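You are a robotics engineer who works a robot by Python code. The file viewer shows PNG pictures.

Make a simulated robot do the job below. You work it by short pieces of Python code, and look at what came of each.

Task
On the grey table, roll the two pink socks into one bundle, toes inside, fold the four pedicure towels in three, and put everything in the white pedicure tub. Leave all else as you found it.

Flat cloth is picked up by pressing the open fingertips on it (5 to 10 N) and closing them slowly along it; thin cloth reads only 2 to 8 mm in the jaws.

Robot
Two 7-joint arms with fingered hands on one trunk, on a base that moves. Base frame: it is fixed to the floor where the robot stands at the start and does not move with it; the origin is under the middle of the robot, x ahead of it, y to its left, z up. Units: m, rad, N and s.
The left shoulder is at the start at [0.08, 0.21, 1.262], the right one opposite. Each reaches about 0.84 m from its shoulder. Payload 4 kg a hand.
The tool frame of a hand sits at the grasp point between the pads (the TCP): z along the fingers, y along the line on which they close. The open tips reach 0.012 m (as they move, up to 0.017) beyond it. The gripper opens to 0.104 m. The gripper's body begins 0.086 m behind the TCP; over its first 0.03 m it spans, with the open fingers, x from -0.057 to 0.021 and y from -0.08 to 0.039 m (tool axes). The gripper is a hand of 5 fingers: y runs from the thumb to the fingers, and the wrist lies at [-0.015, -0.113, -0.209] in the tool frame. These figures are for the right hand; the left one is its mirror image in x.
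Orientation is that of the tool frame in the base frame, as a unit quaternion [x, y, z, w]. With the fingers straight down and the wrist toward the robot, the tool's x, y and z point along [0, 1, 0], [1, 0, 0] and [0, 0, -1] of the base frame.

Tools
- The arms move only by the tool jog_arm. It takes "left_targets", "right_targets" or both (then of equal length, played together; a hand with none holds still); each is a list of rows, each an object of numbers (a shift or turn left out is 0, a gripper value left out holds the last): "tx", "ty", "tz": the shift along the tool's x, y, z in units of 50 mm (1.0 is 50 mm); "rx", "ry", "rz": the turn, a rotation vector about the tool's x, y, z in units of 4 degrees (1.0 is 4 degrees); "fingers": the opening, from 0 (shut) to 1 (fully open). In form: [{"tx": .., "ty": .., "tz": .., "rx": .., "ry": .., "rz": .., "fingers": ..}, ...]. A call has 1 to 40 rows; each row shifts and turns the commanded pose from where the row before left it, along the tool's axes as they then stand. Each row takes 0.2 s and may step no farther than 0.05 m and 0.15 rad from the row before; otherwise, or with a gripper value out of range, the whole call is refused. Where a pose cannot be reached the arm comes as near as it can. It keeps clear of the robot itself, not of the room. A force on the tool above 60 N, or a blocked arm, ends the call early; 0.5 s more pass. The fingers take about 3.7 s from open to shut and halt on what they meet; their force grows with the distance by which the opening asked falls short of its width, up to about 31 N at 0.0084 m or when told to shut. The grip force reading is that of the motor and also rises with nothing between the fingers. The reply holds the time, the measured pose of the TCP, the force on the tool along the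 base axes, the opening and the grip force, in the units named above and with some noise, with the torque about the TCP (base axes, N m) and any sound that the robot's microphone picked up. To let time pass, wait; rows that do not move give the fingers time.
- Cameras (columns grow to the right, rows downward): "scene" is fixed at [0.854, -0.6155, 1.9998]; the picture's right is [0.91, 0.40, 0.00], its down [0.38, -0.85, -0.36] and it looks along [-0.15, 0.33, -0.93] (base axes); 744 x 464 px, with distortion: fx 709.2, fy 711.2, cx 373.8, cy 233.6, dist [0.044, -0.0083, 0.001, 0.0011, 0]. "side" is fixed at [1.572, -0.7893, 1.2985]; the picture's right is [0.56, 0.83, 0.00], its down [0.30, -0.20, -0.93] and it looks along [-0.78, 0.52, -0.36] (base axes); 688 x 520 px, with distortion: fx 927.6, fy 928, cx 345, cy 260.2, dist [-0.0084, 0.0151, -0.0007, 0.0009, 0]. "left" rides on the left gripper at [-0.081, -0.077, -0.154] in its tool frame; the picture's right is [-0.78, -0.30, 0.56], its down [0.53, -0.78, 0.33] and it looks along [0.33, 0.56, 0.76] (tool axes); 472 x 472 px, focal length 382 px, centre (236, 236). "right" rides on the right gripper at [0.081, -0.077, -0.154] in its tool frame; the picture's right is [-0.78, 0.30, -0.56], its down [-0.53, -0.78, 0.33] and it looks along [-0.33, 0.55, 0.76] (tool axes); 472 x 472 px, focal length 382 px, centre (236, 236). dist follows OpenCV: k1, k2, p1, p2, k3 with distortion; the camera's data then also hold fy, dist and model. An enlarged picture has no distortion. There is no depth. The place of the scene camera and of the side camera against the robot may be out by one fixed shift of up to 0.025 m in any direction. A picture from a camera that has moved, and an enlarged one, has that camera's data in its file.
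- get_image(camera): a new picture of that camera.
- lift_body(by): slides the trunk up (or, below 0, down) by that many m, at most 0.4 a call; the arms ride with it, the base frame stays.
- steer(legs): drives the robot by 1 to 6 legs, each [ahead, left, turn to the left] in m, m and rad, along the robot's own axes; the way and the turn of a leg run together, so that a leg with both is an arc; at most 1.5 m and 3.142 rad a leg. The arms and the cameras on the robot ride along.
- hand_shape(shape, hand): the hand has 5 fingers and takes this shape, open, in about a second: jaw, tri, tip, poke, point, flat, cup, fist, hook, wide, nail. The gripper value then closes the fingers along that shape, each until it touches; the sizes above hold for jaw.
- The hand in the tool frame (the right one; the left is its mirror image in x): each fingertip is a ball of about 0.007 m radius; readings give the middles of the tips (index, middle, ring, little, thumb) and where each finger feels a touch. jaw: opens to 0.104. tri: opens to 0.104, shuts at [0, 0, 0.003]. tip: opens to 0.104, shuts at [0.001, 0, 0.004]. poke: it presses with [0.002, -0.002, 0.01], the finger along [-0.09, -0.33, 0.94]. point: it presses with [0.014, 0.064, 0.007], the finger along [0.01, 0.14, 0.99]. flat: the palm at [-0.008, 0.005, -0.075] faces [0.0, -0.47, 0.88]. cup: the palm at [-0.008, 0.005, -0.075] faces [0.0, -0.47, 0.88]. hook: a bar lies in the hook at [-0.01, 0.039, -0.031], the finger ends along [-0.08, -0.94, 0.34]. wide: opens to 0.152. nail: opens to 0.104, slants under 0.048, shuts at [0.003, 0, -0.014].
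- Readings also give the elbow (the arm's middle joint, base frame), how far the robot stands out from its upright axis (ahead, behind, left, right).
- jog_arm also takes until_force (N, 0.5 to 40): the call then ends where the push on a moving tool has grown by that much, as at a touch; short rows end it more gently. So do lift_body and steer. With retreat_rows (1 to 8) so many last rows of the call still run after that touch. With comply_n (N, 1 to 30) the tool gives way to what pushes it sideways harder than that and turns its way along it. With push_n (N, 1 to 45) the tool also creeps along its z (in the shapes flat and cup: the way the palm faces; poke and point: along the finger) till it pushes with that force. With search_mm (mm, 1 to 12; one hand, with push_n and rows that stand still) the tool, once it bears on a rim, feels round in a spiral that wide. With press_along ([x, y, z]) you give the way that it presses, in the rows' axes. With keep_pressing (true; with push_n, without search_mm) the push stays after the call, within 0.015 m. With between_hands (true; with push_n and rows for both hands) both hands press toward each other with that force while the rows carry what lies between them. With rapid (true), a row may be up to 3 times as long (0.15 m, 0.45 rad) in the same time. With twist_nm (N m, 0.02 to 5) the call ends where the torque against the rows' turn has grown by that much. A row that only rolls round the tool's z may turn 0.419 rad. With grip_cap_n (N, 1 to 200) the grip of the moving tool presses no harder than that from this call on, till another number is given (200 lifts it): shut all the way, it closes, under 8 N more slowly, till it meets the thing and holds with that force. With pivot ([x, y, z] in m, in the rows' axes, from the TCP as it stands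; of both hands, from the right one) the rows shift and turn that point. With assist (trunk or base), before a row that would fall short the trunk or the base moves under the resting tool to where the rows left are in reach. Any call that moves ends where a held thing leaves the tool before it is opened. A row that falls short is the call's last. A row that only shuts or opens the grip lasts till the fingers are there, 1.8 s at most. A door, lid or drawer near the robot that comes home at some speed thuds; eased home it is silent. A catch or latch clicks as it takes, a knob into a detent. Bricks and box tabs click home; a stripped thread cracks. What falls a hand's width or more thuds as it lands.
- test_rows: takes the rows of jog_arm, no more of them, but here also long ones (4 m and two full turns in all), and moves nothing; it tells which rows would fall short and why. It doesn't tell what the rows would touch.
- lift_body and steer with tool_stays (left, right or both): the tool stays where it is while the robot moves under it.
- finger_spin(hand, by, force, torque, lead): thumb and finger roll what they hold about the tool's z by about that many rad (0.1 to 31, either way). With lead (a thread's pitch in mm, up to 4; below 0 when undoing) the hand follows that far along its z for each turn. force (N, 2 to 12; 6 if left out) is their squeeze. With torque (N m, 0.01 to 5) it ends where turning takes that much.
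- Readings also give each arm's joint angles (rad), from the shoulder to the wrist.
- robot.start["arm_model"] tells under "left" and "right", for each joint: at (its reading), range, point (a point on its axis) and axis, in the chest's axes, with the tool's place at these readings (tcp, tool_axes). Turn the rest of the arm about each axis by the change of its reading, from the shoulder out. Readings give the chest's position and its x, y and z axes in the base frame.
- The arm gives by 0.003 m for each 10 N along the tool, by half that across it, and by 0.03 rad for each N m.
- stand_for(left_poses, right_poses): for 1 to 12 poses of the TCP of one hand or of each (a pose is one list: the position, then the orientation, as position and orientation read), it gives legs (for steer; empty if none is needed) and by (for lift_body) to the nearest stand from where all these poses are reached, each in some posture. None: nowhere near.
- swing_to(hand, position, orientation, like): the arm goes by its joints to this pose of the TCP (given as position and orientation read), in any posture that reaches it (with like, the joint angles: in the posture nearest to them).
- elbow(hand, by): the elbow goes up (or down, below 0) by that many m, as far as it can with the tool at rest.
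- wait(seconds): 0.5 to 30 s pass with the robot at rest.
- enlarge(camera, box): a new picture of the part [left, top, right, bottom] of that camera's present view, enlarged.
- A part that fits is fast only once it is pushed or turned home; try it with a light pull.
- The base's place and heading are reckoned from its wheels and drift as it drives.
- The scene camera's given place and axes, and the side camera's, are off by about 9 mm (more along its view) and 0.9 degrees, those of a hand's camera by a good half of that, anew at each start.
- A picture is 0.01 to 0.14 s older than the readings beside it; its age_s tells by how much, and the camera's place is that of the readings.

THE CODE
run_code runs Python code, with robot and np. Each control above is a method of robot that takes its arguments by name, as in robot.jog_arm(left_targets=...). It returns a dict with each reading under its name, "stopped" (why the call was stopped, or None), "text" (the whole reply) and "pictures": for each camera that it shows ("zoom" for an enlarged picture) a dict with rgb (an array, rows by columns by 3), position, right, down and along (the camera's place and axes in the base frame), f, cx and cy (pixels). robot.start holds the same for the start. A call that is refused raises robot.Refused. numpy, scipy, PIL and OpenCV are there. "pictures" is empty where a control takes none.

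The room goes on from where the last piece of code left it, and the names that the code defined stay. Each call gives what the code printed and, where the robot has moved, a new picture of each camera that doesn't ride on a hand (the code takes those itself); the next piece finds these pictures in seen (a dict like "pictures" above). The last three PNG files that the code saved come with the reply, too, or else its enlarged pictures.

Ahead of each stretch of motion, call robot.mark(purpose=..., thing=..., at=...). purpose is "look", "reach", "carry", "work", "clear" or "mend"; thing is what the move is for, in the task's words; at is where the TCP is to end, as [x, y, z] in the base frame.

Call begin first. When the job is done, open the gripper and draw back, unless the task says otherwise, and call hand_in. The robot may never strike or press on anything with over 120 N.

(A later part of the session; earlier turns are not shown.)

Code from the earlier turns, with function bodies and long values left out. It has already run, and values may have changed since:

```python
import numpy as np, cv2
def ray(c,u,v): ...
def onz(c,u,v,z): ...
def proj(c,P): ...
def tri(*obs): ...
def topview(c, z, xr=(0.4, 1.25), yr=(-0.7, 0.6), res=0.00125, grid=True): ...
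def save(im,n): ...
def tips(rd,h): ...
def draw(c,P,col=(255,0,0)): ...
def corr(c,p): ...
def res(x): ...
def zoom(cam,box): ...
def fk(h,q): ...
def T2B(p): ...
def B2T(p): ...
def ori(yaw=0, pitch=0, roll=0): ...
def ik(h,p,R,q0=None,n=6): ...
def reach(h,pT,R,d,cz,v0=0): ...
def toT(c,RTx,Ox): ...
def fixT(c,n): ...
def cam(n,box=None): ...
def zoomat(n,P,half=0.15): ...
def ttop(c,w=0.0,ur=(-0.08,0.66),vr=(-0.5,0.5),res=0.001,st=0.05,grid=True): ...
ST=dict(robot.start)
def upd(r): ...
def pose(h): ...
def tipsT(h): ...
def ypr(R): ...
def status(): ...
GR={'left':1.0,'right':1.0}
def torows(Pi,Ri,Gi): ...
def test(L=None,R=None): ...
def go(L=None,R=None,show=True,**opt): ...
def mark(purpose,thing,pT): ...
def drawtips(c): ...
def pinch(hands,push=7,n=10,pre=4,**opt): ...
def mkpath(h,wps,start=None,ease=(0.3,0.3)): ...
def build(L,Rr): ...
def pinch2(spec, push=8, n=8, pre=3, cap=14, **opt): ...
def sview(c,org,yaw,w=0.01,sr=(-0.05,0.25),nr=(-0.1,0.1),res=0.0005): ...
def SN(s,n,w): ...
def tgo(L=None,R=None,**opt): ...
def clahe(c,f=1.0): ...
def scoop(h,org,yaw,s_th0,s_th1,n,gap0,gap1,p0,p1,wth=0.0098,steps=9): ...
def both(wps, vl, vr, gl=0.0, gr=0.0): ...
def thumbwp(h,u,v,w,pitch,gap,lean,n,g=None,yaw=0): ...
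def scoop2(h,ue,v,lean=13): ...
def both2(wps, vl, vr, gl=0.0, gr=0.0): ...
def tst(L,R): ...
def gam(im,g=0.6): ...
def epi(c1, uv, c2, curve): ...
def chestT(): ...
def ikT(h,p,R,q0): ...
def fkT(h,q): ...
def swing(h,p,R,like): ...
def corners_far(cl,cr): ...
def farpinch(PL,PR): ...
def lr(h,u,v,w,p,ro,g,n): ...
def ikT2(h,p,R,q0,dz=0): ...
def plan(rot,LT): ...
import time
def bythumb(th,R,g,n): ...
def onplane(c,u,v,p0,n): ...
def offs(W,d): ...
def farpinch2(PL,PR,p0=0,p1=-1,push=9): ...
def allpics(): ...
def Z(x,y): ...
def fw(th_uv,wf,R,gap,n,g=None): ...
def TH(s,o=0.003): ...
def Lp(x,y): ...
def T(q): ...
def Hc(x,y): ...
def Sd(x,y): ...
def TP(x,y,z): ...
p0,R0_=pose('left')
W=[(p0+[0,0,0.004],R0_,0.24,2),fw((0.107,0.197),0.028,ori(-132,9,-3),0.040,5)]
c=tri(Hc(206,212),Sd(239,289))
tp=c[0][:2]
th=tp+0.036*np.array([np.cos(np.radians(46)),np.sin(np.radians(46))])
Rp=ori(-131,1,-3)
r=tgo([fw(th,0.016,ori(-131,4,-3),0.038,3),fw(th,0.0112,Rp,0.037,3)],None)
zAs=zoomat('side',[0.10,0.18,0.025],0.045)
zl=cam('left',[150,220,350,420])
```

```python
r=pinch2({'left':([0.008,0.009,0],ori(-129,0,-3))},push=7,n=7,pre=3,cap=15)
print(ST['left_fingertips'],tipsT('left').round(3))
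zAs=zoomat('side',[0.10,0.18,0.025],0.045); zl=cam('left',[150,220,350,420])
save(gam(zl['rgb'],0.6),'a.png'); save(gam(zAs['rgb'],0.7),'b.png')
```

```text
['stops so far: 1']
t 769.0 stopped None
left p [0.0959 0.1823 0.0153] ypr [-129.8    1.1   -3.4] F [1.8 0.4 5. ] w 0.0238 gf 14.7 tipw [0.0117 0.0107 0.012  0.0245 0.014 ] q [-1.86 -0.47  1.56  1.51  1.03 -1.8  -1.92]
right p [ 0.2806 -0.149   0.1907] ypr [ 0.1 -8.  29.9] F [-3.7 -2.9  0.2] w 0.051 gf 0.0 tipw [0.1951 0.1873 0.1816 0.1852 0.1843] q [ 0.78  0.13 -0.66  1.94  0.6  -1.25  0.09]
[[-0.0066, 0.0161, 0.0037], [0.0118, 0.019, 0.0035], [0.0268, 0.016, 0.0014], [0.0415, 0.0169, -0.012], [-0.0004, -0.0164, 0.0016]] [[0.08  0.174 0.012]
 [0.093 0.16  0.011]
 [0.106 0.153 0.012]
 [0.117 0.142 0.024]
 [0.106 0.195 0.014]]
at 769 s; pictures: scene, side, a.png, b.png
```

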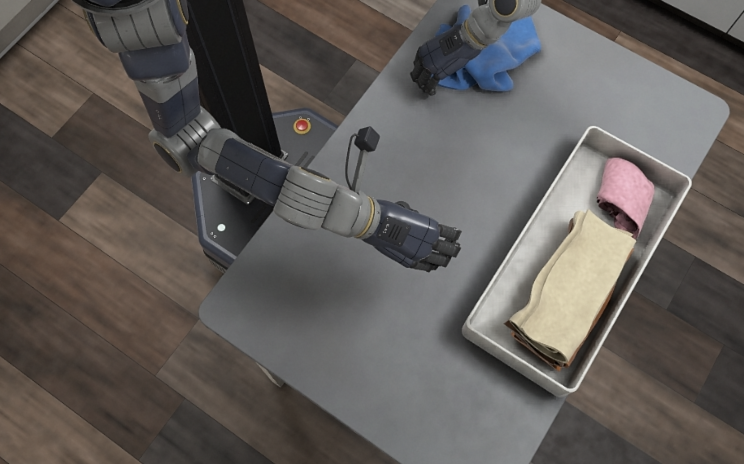

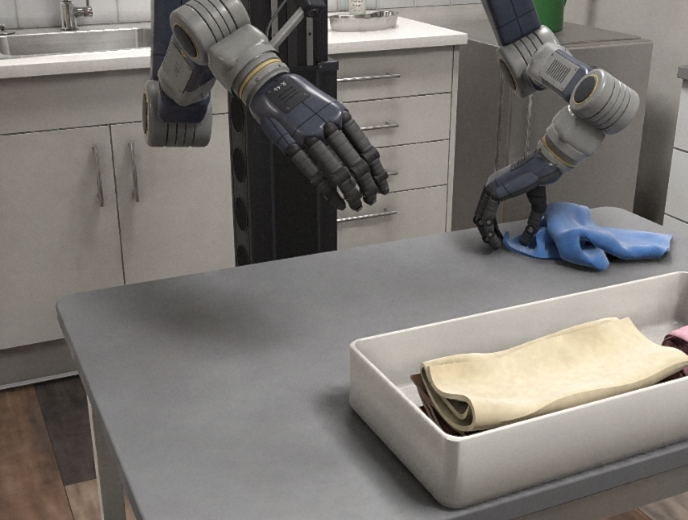

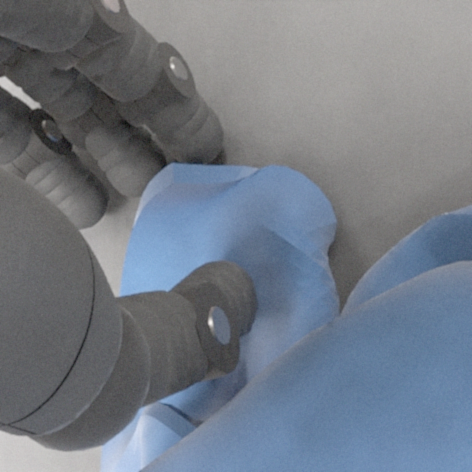

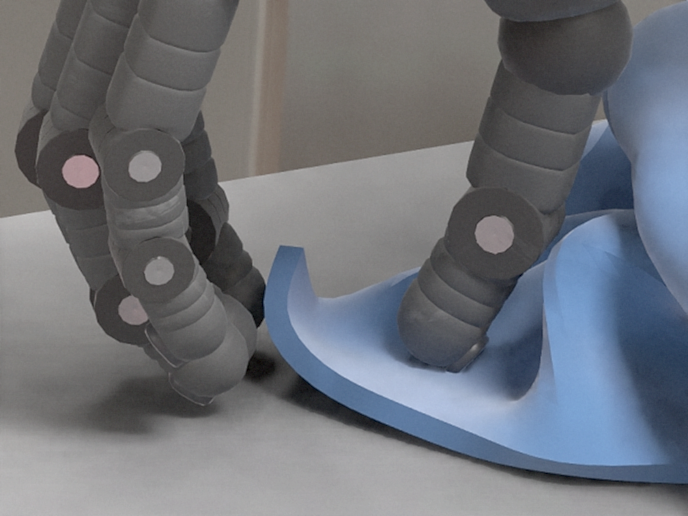

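```python
print([l for l in r['text'].split('\n') if 'reach' in l or 'short' in l or 'row' in l])
GR['left']=0.2
r=pinch2({'left':([0.005,0.006,0],ori(-125,2,-3))},push=7,n=4,pre=1,cap=15)
print([l for l in r['text'].split('\n') if 'reach' in l or 'short' in l or 'row' in l])
print(ST['left_fingertips'],tipsT('left').round(3))
zAs=zoomat('side',[0.10,0.18,0.025],0.045); zl=cam('left',[150,220,350,420])
save(gam(zl['rgb'],0.6),'a.png'); save(gam(zAs['rgb'],0.7),'b.png')
```

```text
['left hand out of reach, approached as far as the arm can: row 6 (row 6: joint 1 at its end (1 is at the shoulder); short by 0.0 m and 0.0 rad)']
['left_mean force: [-1.94, -0.06, 7.64]', 'left_touch: [-, [0.0151, 0.0083, 0.0109], -, -, -]', 'right_mean force: [-3.63, -0.6, 0.9]', 'stops so far: 1']
t 771.7 stopped None
left p [0.1002 0.1881 0.014 ] ypr [-125.3    1.9   -2.9] F [-2.2 -0.5  8.6] w 0.0078 gf 14.8 tipw [0.0104 0.0098 0.0119 0.0224 0.0131] q [-1.81 -0.42  1.6   1.51  0.97 -1.82 -1.92]
right p [ 0.2804 -0.1491  0.1908] ypr [ 0.1 -8.  29.9] F [-3.7 -1.   0.9] w 0.051 gf 0.0 tipw [0.1952 0.1874 0.1817 0.1853 0.1844] q [ 0.78  0.13 -0.66  1.94  0.6  -1.25  0.09]
[]
[[-0.0063, 0.0098, 0.0036], [0.011, 0.0111, 0.0032], [0.0271, 0.006, 0.0005], [0.0428, 0.0087, -0.0109], [-0.0011, -0.0052, 0.0011]] [[0.089 0.184 0.01 ]
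 [0.103 0.173 0.01 ]
 [0.119 0.168 0.012]
 [0.13  0.156 0.022]
 [0.102 0.193 0.013]]
at 772 s; pictures: scene, side, a.png, b.png
```

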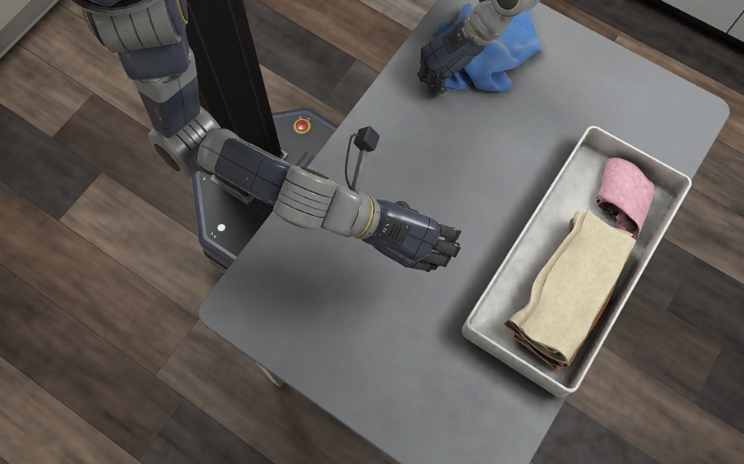

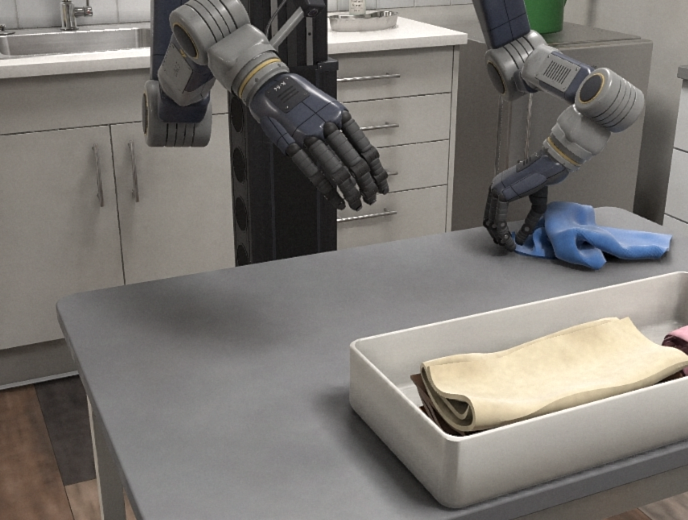

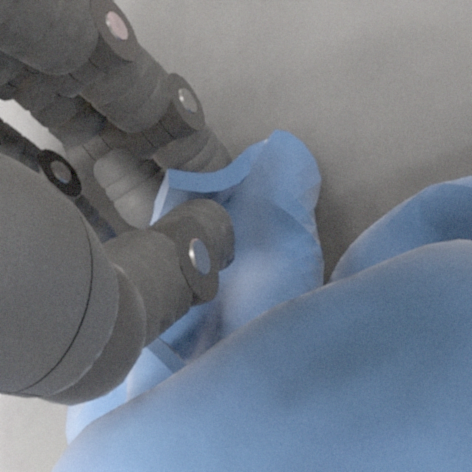

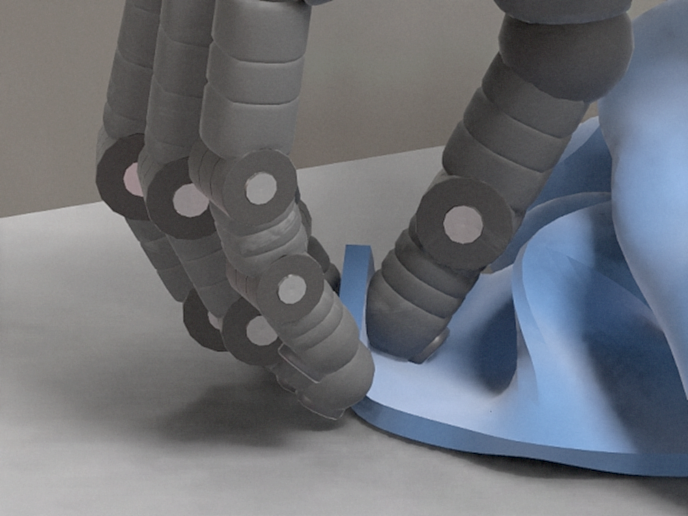

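```python
mark('work','blue pedicure towel',[0.27,0.15,0.43])
p,R=pose('left')
L=[(p+[0.003,-0.003,0.03],ori(-120,12,-3),0.,3),([0.15,0.17,0.14],ori(-100,22,-5),0.,6),([0.215,0.17,0.29],ori(-60,18,-10),0.,8),([0.27,0.15,0.43],ori(-10,-5,-15),0.,10)]
Rr=[([0.2804,-0.1491,0.1908],ori(0,-8,30),0.5,12),([0.27,-0.12,0.21],ori(0,0,78),0.5,15)]
kw,_=build(L,Rr); t=robot.test_rows(**kw)['text']; print(t[:600])
if t.startswith('every'):
    r=go(L,Rr)
    time.sleep(2)
    zs=zoomat('side',[0.27,0.13,0.23],0.25); zc=zoomat('scene',[0.27,0.13,0.2],0.22); cr=cam('right'); cl=cam('left')
    save(zs['rgb'],'a.png'); save(zc['rgb'],'b.png'); save(gam(np.hstack([cl['rgb'],cr['rgb']]),0.7),'c.png')
```

```text
left hand would fall short: row 6, 7, 8, 9, 10, 11, 12, 13, 14, 15, 16, 17 (row 6: joint 1 at its end (1 is at the shoulder); short by 0.013 m and 0.052 rad; another posture of the arm reaches the last pose; with assist the robot looks for a place from which the rows are in reach)
left fingertips at the last pose, as now bent (base frame): [[0.837, 0.055, 1.245], [0.845, 0.07, 1.242], [0.845, 0.087, 1.24], [0.853, 0.104, 1.248], [0.825, 0.065, 1.246]]
right fingertips at the last pose, as now bent (base frame): [[0.819, -0.203, 1.032], [0.819, -0.207, 1.016], [0.818, -0.214, 1.0], [0.818, -0.2
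at 772 s; pictures: scene, side
```

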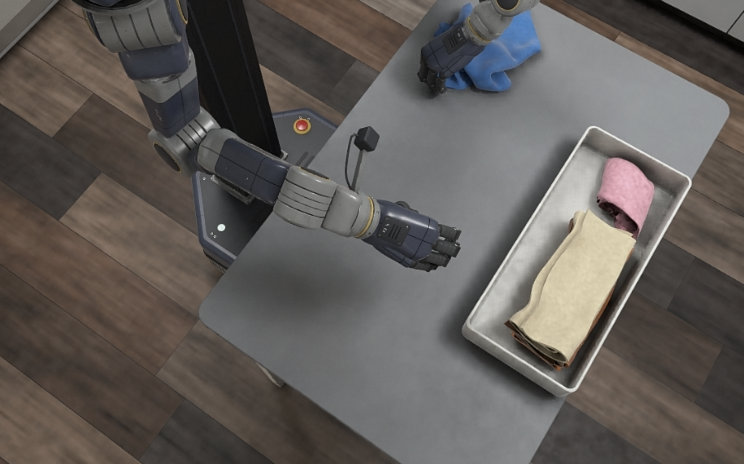

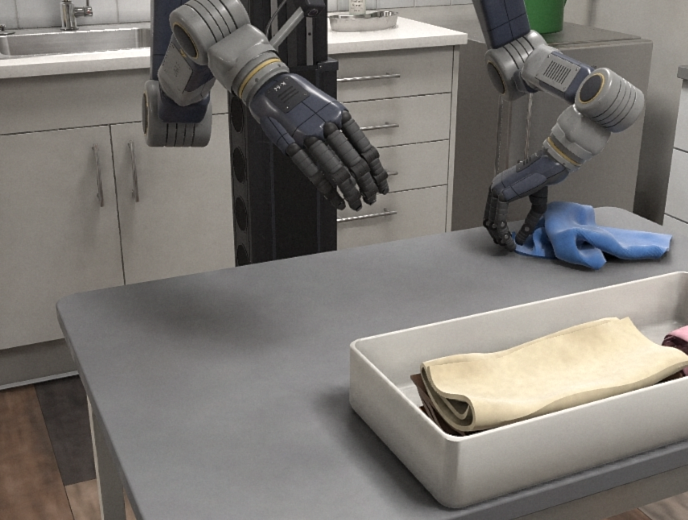

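```python
p,R=pose('left')
L=[(p+[0.012,-0.004,0.025],ori(-115,6,-4),0.,3),([0.19,0.17,0.10],ori(-80,12,-10),0.,6),([0.255,0.17,0.21],ori(-45,15,-14),0.,7),([0.275,0.16,0.33],ori(-20,10,-15),0.,6),([0.275,0.15,0.43],ori(-5,-3,-15),0.,5)]
Rr=[([0.2804,-0.1491,0.1908],ori(0,-8,30),0.5,12),([0.27,-0.12,0.21],ori(0,0,78),0.5,15)]
kw,_=build(L,Rr); t=robot.test_rows(**kw)['text']; print(t[:400])
if t.startswith('every'):
    r=go(L,Rr)
    time.sleep(2)
    zs=zoomat('side',[0.27,0.13,0.23],0.25); zc=zoomat('scene',[0.27,0.13,0.2],0.22); cr=cam('right'); cl=cam('left')
    save(zs['rgb'],'a.png'); save(zc['rgb'],'b.png'); save(gam(np.hstack([cl['rgb'],cr['rgb']]),0.7),'c.png')
```

```text
left hand would fall short: row 5, 6, 7, 8, 9, 10, 11, 12, 13, 14, 15, 16 (row 5: joint 1 at its end (1 is at the shoulder); short by 0.006 m and 0.035 rad; another posture of the arm reaches the last pose; with assist the robot looks for a place from which the rows are in reach)
left fingertips at the last pose, as now bent (base frame): [[0.843, 0.055, 1.245], [0.849, 0.071, 1.242], [0.848, 0.08
at 773 s; pictures: scene, side
```

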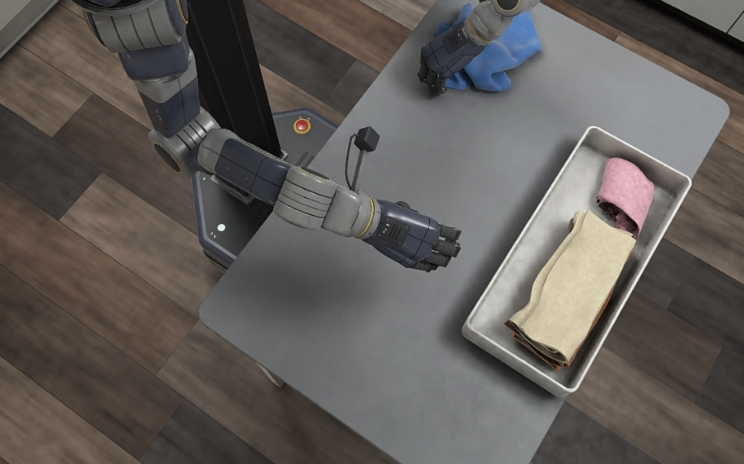

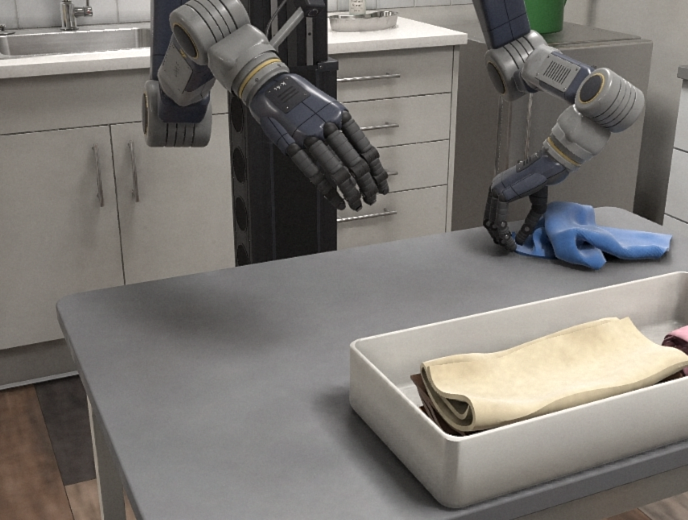

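```python
p,R=pose('left')
end=[([0.26,0.16,0.33],ori(-15,8,-15),0.,6),([0.275,0.15,0.43],ori(-5,-3,-15),0.,5)]
cands={
'a':[(p+[0.0,-0.003,0.022],ori(-112,18,-3),0.,3),([0.11,0.18,0.06],ori(-70,22,-5),0.,6),([0.17,0.18,0.16],ori(-35,18,-10),0.,6)]+end,
'b':[(p+[0.0,-0.003,0.022],ori(-110,10,-3),0.,3),([0.10,0.18,0.06],ori(-60,10,-5),0.,7),([0.13,0.18,0.15],ori(-20,10,-10),0.,6)]+end,
'c':[(p+[-0.005,-0.003,0.022],ori(-112,25,0),0.,3),([0.09,0.17,0.07],ori(-75,30,5),0.,6),([0.14,0.17,0.17],ori(-35,22,0),0.,6)]+end,
'd':[(p+[-0.005,-0.003,0.022],ori(-112,25,0),0.,3),([0.085,0.16,0.09],ori(-60,20,0),0.,7),([0.11,0.16,0.19],ori(-15,10,-5),0.,6)]+end,
}
for k,L in cands.items():
    kw,_=build(L,None); print(k,robot.test_rows(**kw)['text'].split('\n')[0][:200])
```

```text
a every row is in reach
b every row is in reach
c every row is in reach
d every row is in reach
at 773 s; pictures: scene, side
```

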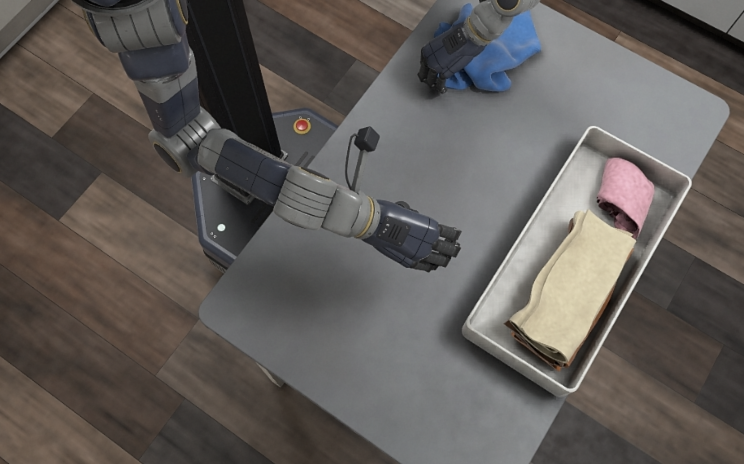

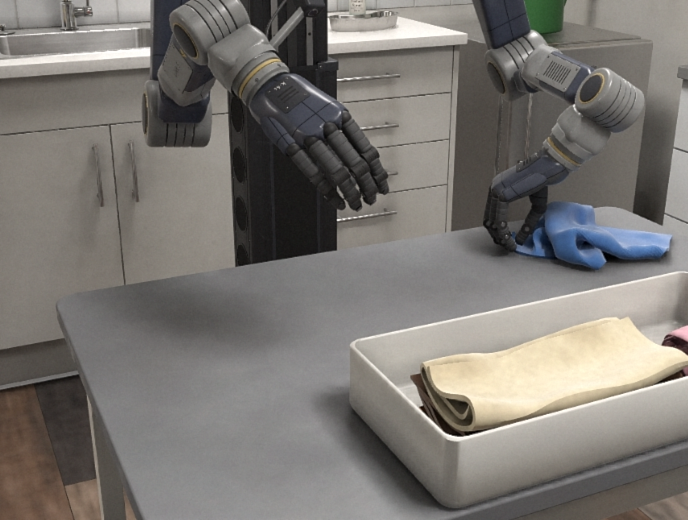

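```python
mark('work','blue pedicure towel',[0.275,0.15,0.43])
L=cands['a']
Rr=[([0.2804,-0.1491,0.1908],ori(0,-8,30),0.5,11),([0.27,-0.12,0.21],ori(0,0,78),0.5,15)]
r=tgo(L,Rr)
if r:
    time.sleep(2)
    zs=zoomat('side',[0.27,0.13,0.23],0.25); zc=zoomat('scene',[0.27,0.13,0.2],0.22); cr=cam('right'); cl=cam('left')
    save(zs['rgb'],'a.png'); save(zc['rgb'],'b.png'); save(gam(np.hstack([cl['rgb'],cr['rgb']]),0.7),'c.png')
```

```text
["left joints allow a turn about the tool's z of: [2.618, -1.047]", "right joints allow a turn about the tool's z of: [3.142, -1.92]", 'stops so far: 1']
t 779.5 stopped None
left p [0.2745 0.1509 0.4286] ypr [ -4.6  -3.  -15.3] F [0.9 1.2 1.3] w 0.0061 gf 15.4 tipw [0.4275 0.4235 0.4218 0.4288 0.4277] q [ 0.73  1.24 -0.7   1.94  1.08 -1.83  0.78]
right p [ 0.2705 -0.1199  0.2098] ypr [-0.1 -0.  77.7] F [-6.5 -3.5  0.7] w 0.051 gf 0.1 tipw [0.215  0.1988 0.1824 0.1703 0.2104] q [ 0.86  0.08 -0.53  1.6   1.4  -1.27  0.02]
at 782 s; pictures: scene, side, a.png, b.png, c.png
```

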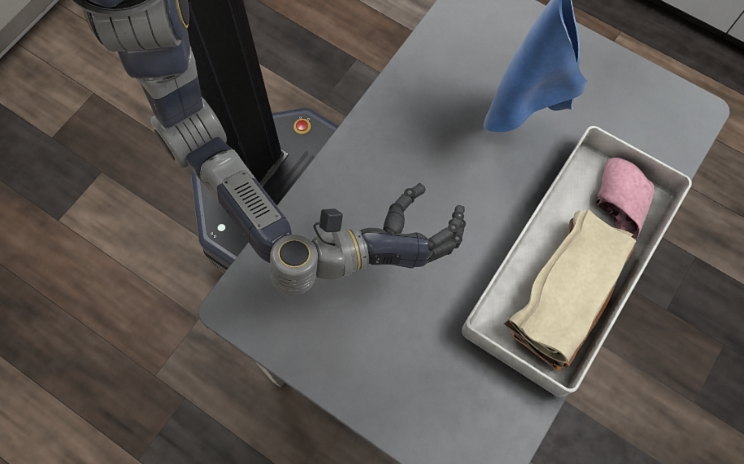

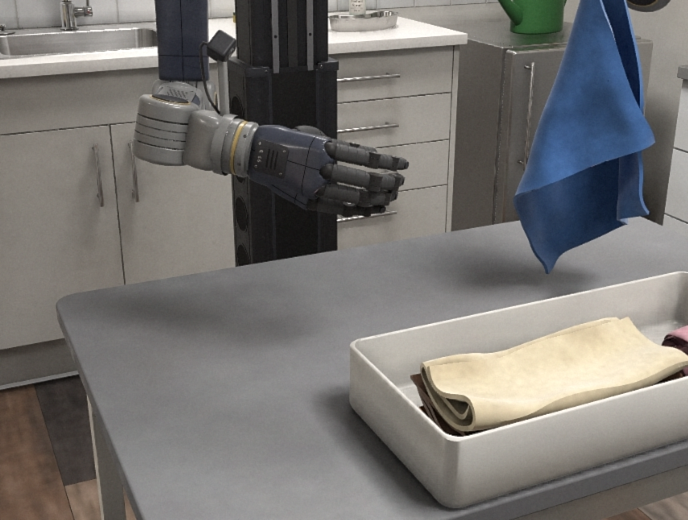

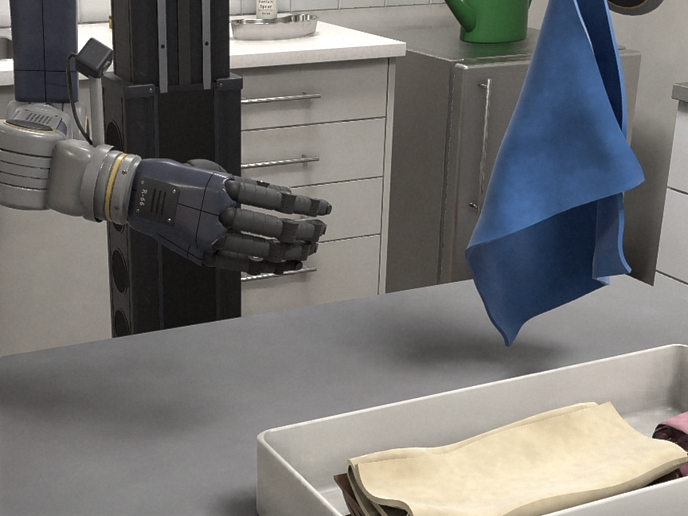

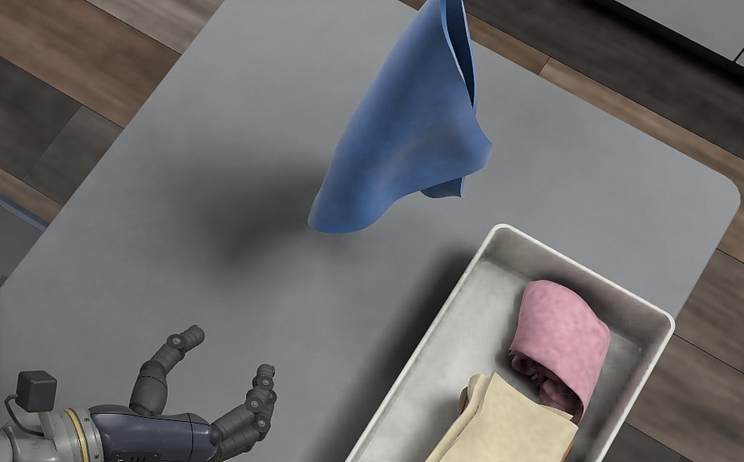

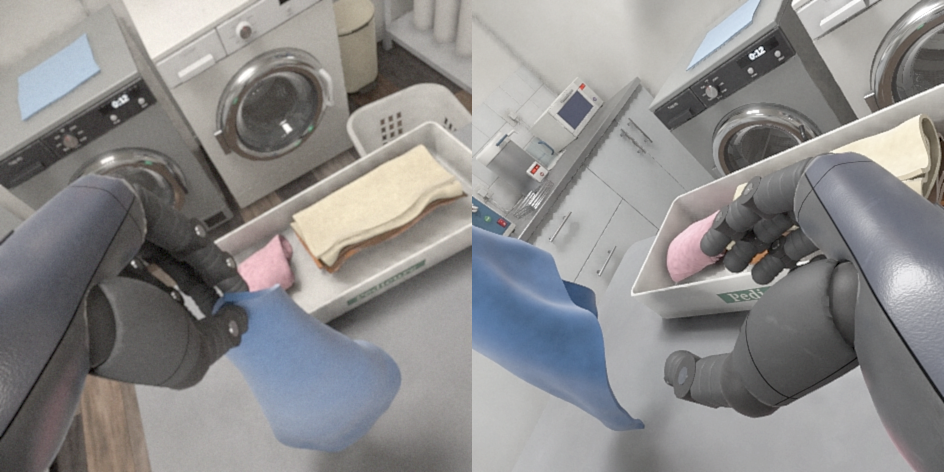

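```python
time.sleep(1.5)
zs=zoomat('side',[0.29,0.15,0.25],0.16); zc=zoomat('scene',[0.29,0.15,0.22],0.12)
save(gam(zs['rgb'],0.7),'a.png'); save(gam(zc['rgb'],0.7),'b.png')
```

```text
at 785 s; pictures: a.png, b.png
```

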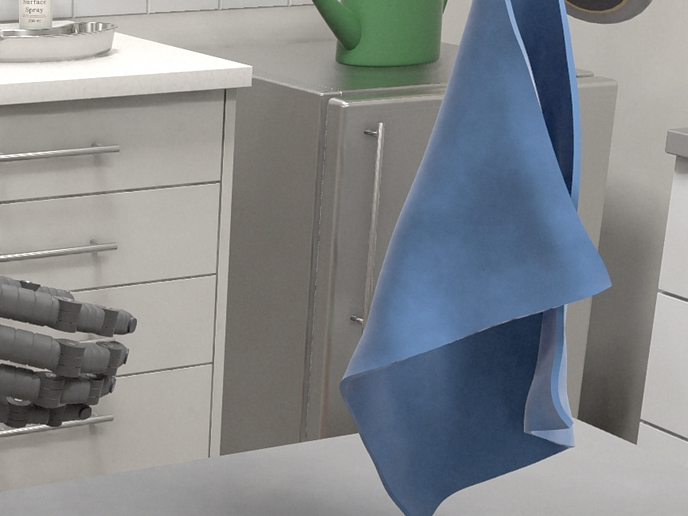

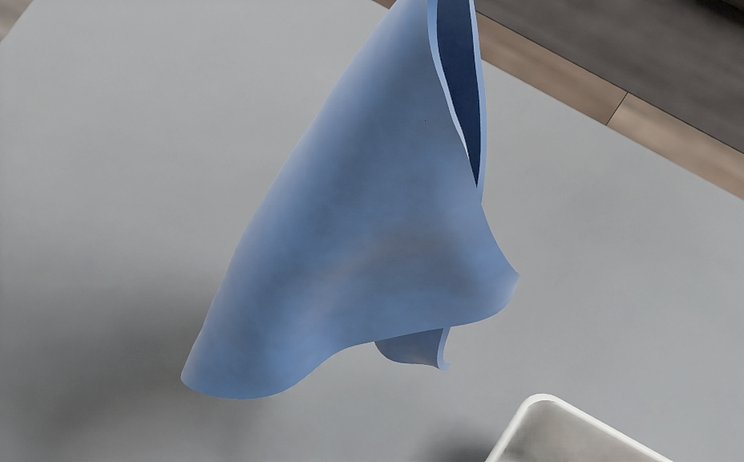

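```python
pl,Rl=pose('left')
C1=tri((zs,611,287),(zc,519,275)); print('C1',C1,np.linalg.norm(C1[0]-pl))
C2=tri((zs,572,440),(zc,448,368)); print('C2',C2,np.linalg.norm(C2[0]-pl))
low=[(519,275),(512,297),(495,315),(450,327),(400,334),(345,349),(315,372),(285,392),(240,399),(200,393),(181,378)]
for uv in [(590,296),(565,304),(520,318),(470,335),(420,354),(370,371),(341,380)]: print('low',epi(zs,uv,zc,low))
sh=[(519,275),(500,245),(485,212),(470,160),(455,115),(440,70),(430,20)]
for uv in [(597,255),(575,205),(555,150),(535,90),(520,45)]: print('short',epi(zs,uv,zc,sh))
```

```text
C1 (array([0.36  , 0.1703, 0.2167]), [0.0003, 0.0003]) 0.22928325198036378
C2 (array([0.3503, 0.1651, 0.1225]), [0.001, 0.001]) 0.3156396468211261
low (array([0.362, 0.153, 0.214]), 0.0)
low (array([0.355, 0.143, 0.209]), 0.0002)
low (array([0.334, 0.129, 0.196]), 0.0001)
low (array([0.311, 0.114, 0.182]), 0.0002)
low (array([0.296, 0.09 , 0.17 ]), 0.0)
low (array([0.275, 0.071, 0.155]), 0.0)
low (array([0.249, 0.068, 0.143]), 0.0)
short (array([0.355, 0.161, 0.235]), 0.0)
short (array([0.361, 0.136, 0.267]), 0.0)
short (array([0.328, 0.146, 0.291]), 0.0)
short (array([0.319, 0.136, 0.323]), 0.0)
short (array([0.309, 0.13 , 0.347]), 0.0)
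at 785 s; pictures: none, as the robot has not moved
```

```python
q0=np.array(ST['left_joint angles']); q0r=np.array(ST['right_joint angles'])
for yaw in (-60,-75,-90):
    for pitch,roll in ((-10,20),(-22,10),(-22,30)):
        print(yaw,pitch,roll,ikT2('left',[0.25,0.10,0.425],ori(yaw,pitch,roll),q0))
for yaw in (35,50,60):
    print('R',yaw,ikT2('right',[0.28,0.03,0.23],ori(yaw,0,75),q0r))
```

```text
-60 -10 20 (np.float64(0.0), array([ 0.87,  1.43, -0.97,  2.07,  1.34, -1.37, -0.02]), array([0.06, 0.44, 0.44]), array([0.13, 0.2 , 0.6 ]))
-60 -22 10 (np.float64(0.0), array([ 0.94,  1.18, -0.9 ,  2.05,  1.44, -1.29, -0.15]), array([0.03, 0.43, 0.37]), array([0.14, 0.25, 0.58]))
-60 -22 30 (np.float64(0.0), array([ 0.92,  1.16, -0.97,  2.28,  1.  , -1.29, -0.04]), array([0.03, 0.43, 0.36]), array([0.08, 0.21, 0.56]))
-75 -10 20 (np.float64(0.0), array([ 0.86,  1.33, -0.9 ,  1.96,  1.52, -1.4 , -0.39]), array([0.05, 0.43, 0.41]), array([0.16, 0.23, 0.6 ]))
-75 -22 10 (np.float64(0.0), array([ 0.91,  1.18, -0.87,  1.88,  1.69, -1.35, -0.5 ]), array([0.03, 0.43, 0.37]), array([0.18, 0.27, 0.58]))
-75 -22 30 (np.float64(0.0), array([ 1.  ,  1.11, -0.94,  2.15,  1.37, -1.19, -0.46]), array([0.01, 0.43, 0.35]), array([0.12, 0.25, 0.56]))
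-90 -10 20 (np.float64(0.0), array([ 0.88,  1.36, -0.94,  1.82,  1.78, -1.39, -0.74]), array([0.05, 0.44, 0.42]), array([0.19, 0.25, 0.6 ]))
-90 -22 10 (np.float64(0.0), array([ 0.86,  1.23, -0.88,  1.69,  1.92, -1.44, -0.8 ]), array([0.05, 0.42, 0.38]), array([0.23, 0.28, 0.58]))
-90 -22 30 (np.float64(0.0), array([ 0.98,  1.1 , -0.89,  1.98,  1.68, -1.26, -0.84]), array([0.01, 0.43, 0.34]), array([0.16, 0.28, 0.56]))
R 35 (np.float64(0.0), array([ 0.32,  0.57, -0.6 ,  1.15,  1.65, -1.32, -0.04]), array([ 0.02, -0.27,  0.23]), array([ 0.31, -0.2 ,  0.27]))
R 50 (np.float64(0.0), array([ 0.23,  0.81, -0.72,  0.81,  1.87, -1.5 , -0.23]), array([ 0.08, -0.28,  0.28]), array([ 0.36, -0.19,  0.27]))
R 60 (np.float64(0.0), array([ 0.09,  0.97, -0.72,  0.5 ,  1.92, -1.67, -0.38]), array([ 0.12, -0.25,  0.31]), array([ 0.4 , -0.17,  0.27]))
at 785 s; pictures: none, as the robot has not moved
```

```python
mark('reach','blue pedicure towel',[0.285,0.035,0.235])
r=tgo([([0.26,0.11,0.428],ori(-88,-12,8),0.,14)],[([0.338,-0.045,0.232],ori(40,0,76),0.5,14)])
if r:
    upd(robot.wait(seconds=2.5))
    zs=zoomat('side',[0.29,0.04,0.24],0.13); zc=zoomat('scene',[0.29,0.04,0.22],0.11); cr=cam('right')
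    save(gam(zs['rgb'],0.7),'a.png'); save(gam(zc['rgb'],0.7),'b.png'); save(gam(cv2.resize(cr['rgb'],(708,708)),0.7),'c.png')
```

```text
["left joints allow a turn about the tool's z of: [1.396, -2.443]", "right joints allow a turn about the tool's z of: [1.745, -0.349]", 'stops so far: 1']
t 789.2 stopped None
left p [0.2611 0.1099 0.428 ] ypr [-88.  -11.5   8.3] F [-0.2  0.8  0.8] w 0.0037 gf 15.1 tipw [0.4248 0.4287 0.4325 0.4463 0.426 ] q [ 0.66  1.22 -0.66  1.63  1.68 -1.73 -0.68]
right p [ 0.338  -0.0446  0.2316] ypr [39.8  0.  76.1] F [-4.7 -2.6  1.4] w 0.051 gf 0.0 tipw [0.2367 0.2206 0.2044 0.1927 0.2322] q [ 0.32  0.87 -0.62  0.67  1.84 -1.53 -0.27]
at 792 s; pictures: scene, side, a.png, b.png, c.png
```

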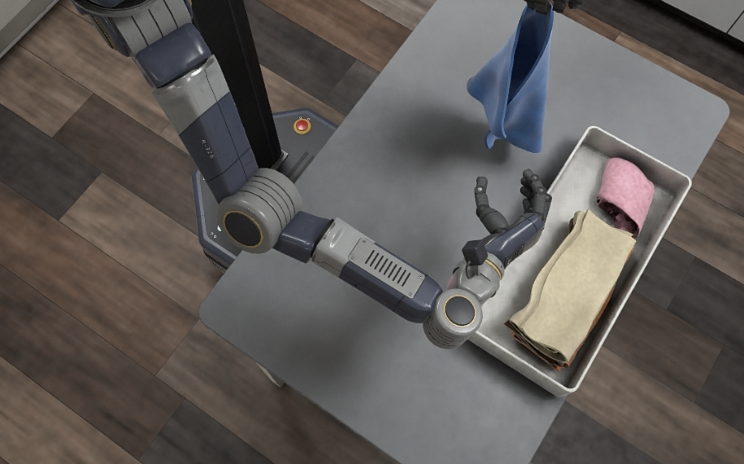

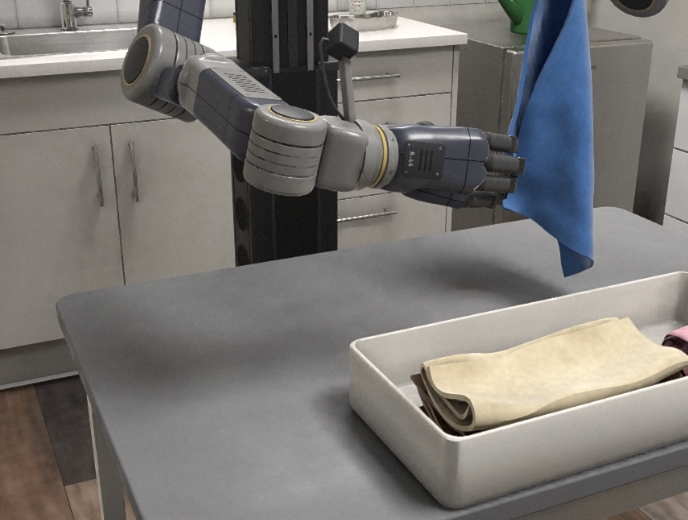

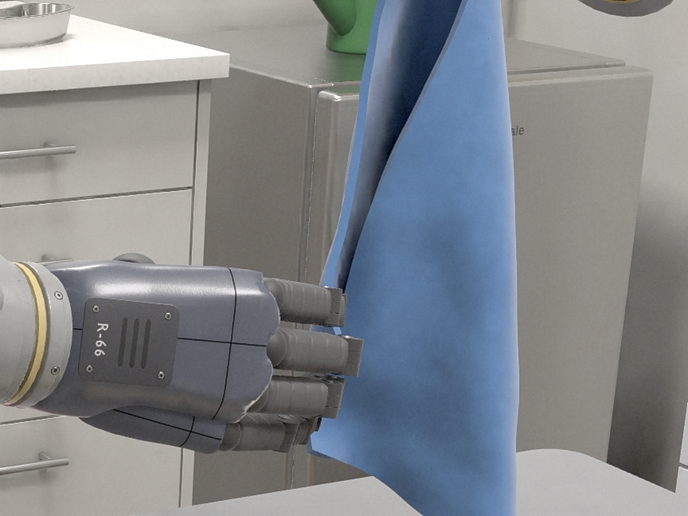

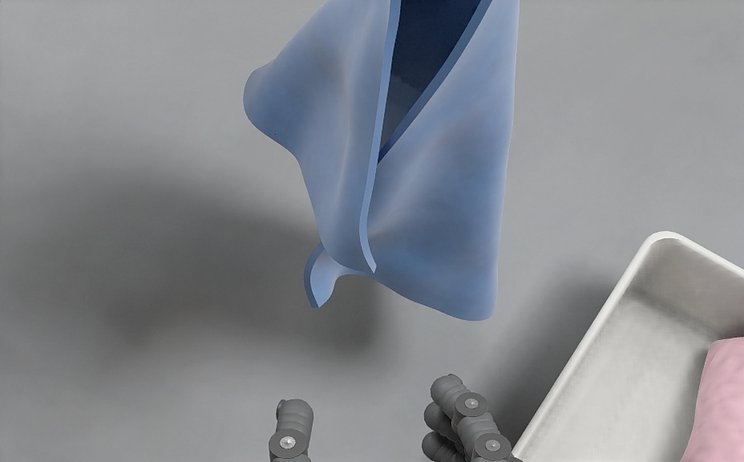

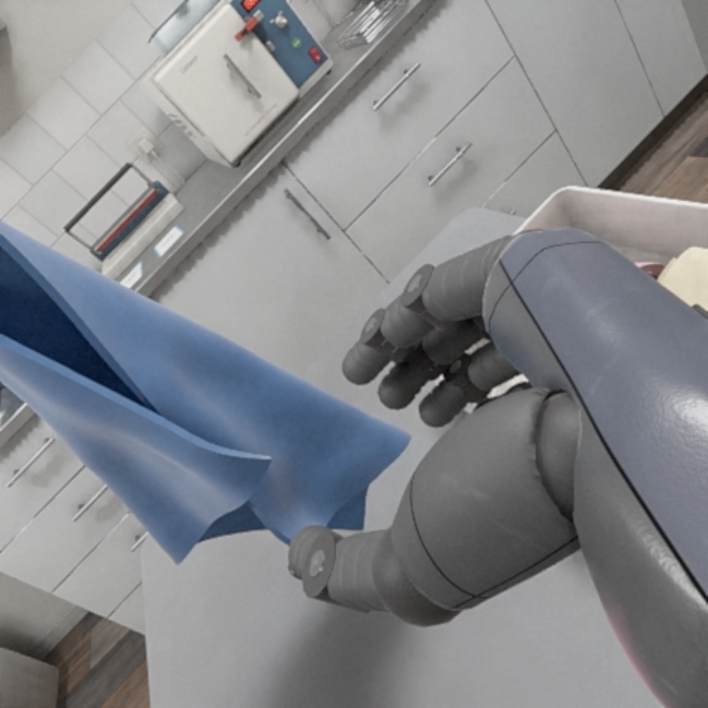

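```python
p,R=pose('right'); s=1/1.5
C1=tri((zc,374,270),(cr,270*s,459*s)); print('C1',C1,T(C1[0]))
sh=[(x*s,y*s) for x,y in [(270,459),(240,454),(210,445),(180,430),(150,413),(100,388),(50,365),(0,342)]]
for uv in [(365,245),(364,220),(369,190),(375,150),(381,100)]:
    q,e=epi(zc,uv,cr,sh); print('short',q,e,T(q))
lo=[(x*s,y*s) for x,y in [(270,459),(262,480),(248,501),(220,515),(200,538),(180,562)]]
for uv in [(345,268),(325,248),(312,205),(298,160)]:
    q,e=epi(zc,uv,cr,lo); print('low',q,e,T(q))
lg=[(x*s,y*s) for x,y in [(0,235),(50,295),(100,352),(150,408)]]
for uv in [(385,150),(420,105),(455,55)]:
    q,e=epi(zc,uv,cr,lg); print('long',q,e,T(q))
c=tri((zc,317,306),(cr,290*s,540*s)); print('C2?',c,T(c[0]))
c=tri((zc,490,316),(cr,409*s,438*s)); print('fold',c,T(c[0]))
print(proj(zc,tipsT('right')).round(0),(proj(cr,tipsT('right'))*1.5).round(0))
```

```text
C1 (array([0.2997, 0.0296, 0.2094]), [0.002, 0.002]) [-0.002  0.018  0.085]
short [ 0.301 -0.021  0.311] 0.0 [ 0.087 -0.013  0.022]
short [ 0.297 -0.02   0.328] 0.0005 [ 0.104 -0.016  0.021]
short [ 0.292 -0.007  0.327] 0.0006 [ 0.107 -0.011  0.034]
short [0.284 0.013 0.325] 0.0009 [ 0.11  -0.004  0.054]
short [0.274 0.037 0.322] 0.0016 [0.113 0.003 0.079]
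low [0.286 0.023 0.207] 0.0001 [-0.004  0.004  0.089]
low [0.273 0.027 0.208] 0.0 [ 0.    -0.004  0.1  ]
low [0.254 0.051 0.195] 0.0 [-0.005 -0.003  0.132]
low [0.233 0.079 0.177] 0.0002 [-0.014 -0.001  0.171]
long [0.279 0.058 0.258] 0.0018 [0.054 0.021 0.107]
long [0.281 0.073 0.277] 0.0 [0.074 0.032 0.112]
long [0.286 0.084 0.307] 0.0 [0.105 0.043 0.11 ]
C2? (array([0.2819, 0.0122, 0.1829]), [0.0001, 0.0001]) [-0.028 -0.007  0.089]
fold (array([0.3481, 0.1027, 0.0977]), [0.0005, 0.0005]) [-0.104  0.102  0.136]
[[453. 392.]
 [447. 416.]
 [439. 447.]
 [450. 487.]
 [302. 415.]] [[364. 373.]
 [399. 397.]
 [440. 421.]
 [494. 422.]
 [314. 560.]]
at 792 s; pictures: none, as the robot has not moved
```

```python
zs2=zoomat('side',[0.295,0.03,0.225],0.05); zc2=zoomat('scene',[0.295,0.03,0.22],0.05); zr2=cam('right',[100,240,240,380])
save(gam(zs2['rgb'],0.7),'a.png'); save(gam(zc2['rgb'],0.7),'b.png'); save(gam(zr2['rgb'],0.7),'c.png')
for w in (0.205,0.215,0.225):
    q=onz(zc,374,270,w); print(q.round(3),proj(zs2,q).round(0),proj(zr2,q).round(0),np.linalg.norm(q-pose('left')[0]).round(3))
shs=[(323,280),(340,220),(348,180),(355,130),(365,70),(375,20)]
for uv in [(369,190),(375,150),(381,100)]:
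    q,e=epi(zc,uv,zs,shs); print('short',q,e,T(q))
```

```text
[0.297 0.031 0.205] [[355. 368.]] [[269. 245.]] 0.239
[0.298 0.026 0.215] [[337. 321.]] [[245. 231.]] 0.232
[0.3   0.02  0.225] [[318. 273.]] [[219. 216.]] 0.225
short [0.28  0.04  0.249] 0.0 [0.041 0.01  0.095]
short [0.275 0.048 0.268] 0.0 [0.062 0.011 0.1  ]
short [0.268 0.056 0.293] 0.0001 [0.089 0.011 0.104]
at 794 s; pictures: a.png, b.png, c.png
```

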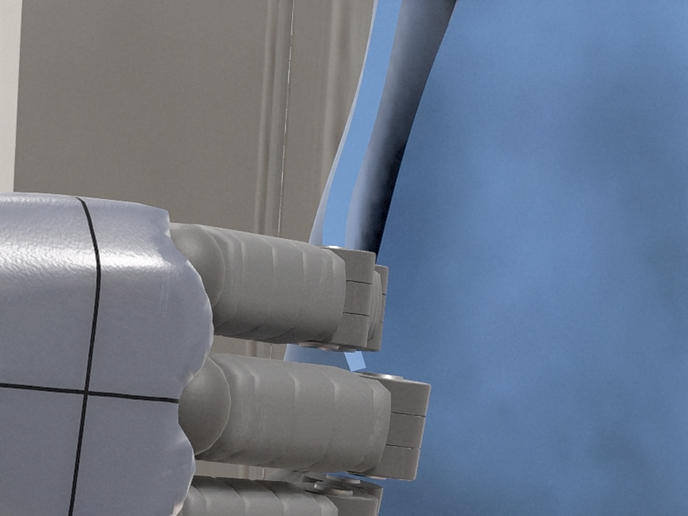

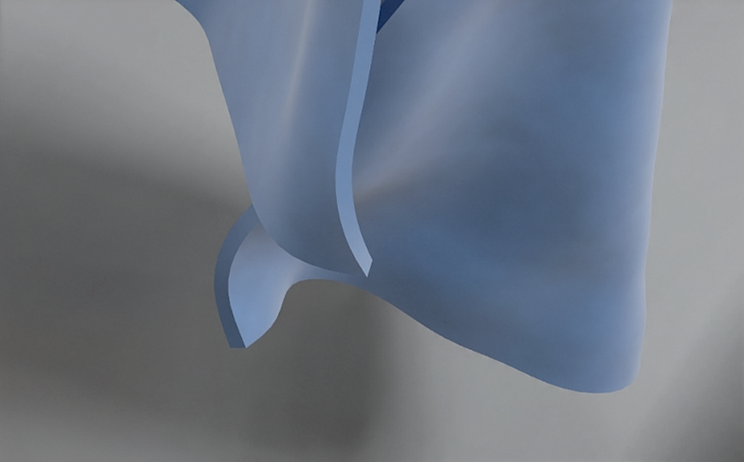

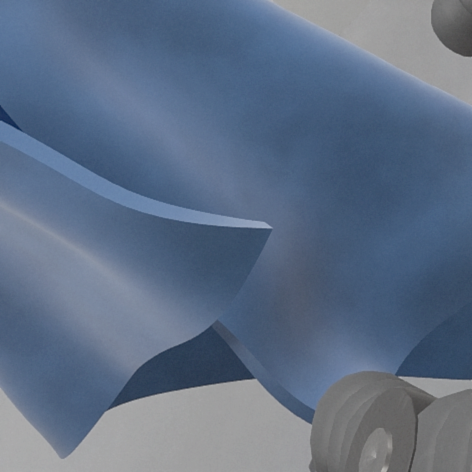

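```python
p0,R0_=pose('right')
Pg=TP(0.014,0.003,0.105); print(Pg)
mark('reach','blue pedicure towel',Pg)
r=tgo(None,[(TP(0.010,0.006,0.06),R0_,0.5,4),(Pg,R0_,0.44,5)])
p,R=pose('right')
zs2=zoomat('side',[0.28,0.035,0.225],0.06); zc2=zoomat('scene',[0.28,0.035,0.22],0.05); zr2=cam('right',[110,210,350,450])
save(gam(zs2['rgb'],0.7),'a.png'); save(gam(zc2['rgb'],0.7),'b.png'); save(gam(zr2['rgb'],0.7),'c.png')
```

```text
[0.2728 0.038  0.2201]
["right joints allow a turn about the tool's z of: [2.094, -0.873]", 'stops so far: 1']
t 796.0 stopped None
left p [0.2609 0.1102 0.428 ] ypr [-88.  -11.5   8.3] F [-0.3  0.8  0.7] w 0.0037 gf 14.9 tipw [0.4248 0.4287 0.4325 0.4463 0.426 ] q [ 0.66  1.23 -0.66  1.63  1.68 -1.73 -0.68]
right p [0.2721 0.0375 0.22  ] ypr [39.8  0.  76. ] F [-4.6 -3.8  1.6] w 0.0456 gf 0.1 tipw [0.2247 0.2093 0.1926 0.1813 0.2188] q [ 0.32  0.62 -0.7   1.06  1.76 -1.34 -0.11]
at 796 s; pictures: scene, side, a.png, b.png, c.png
```

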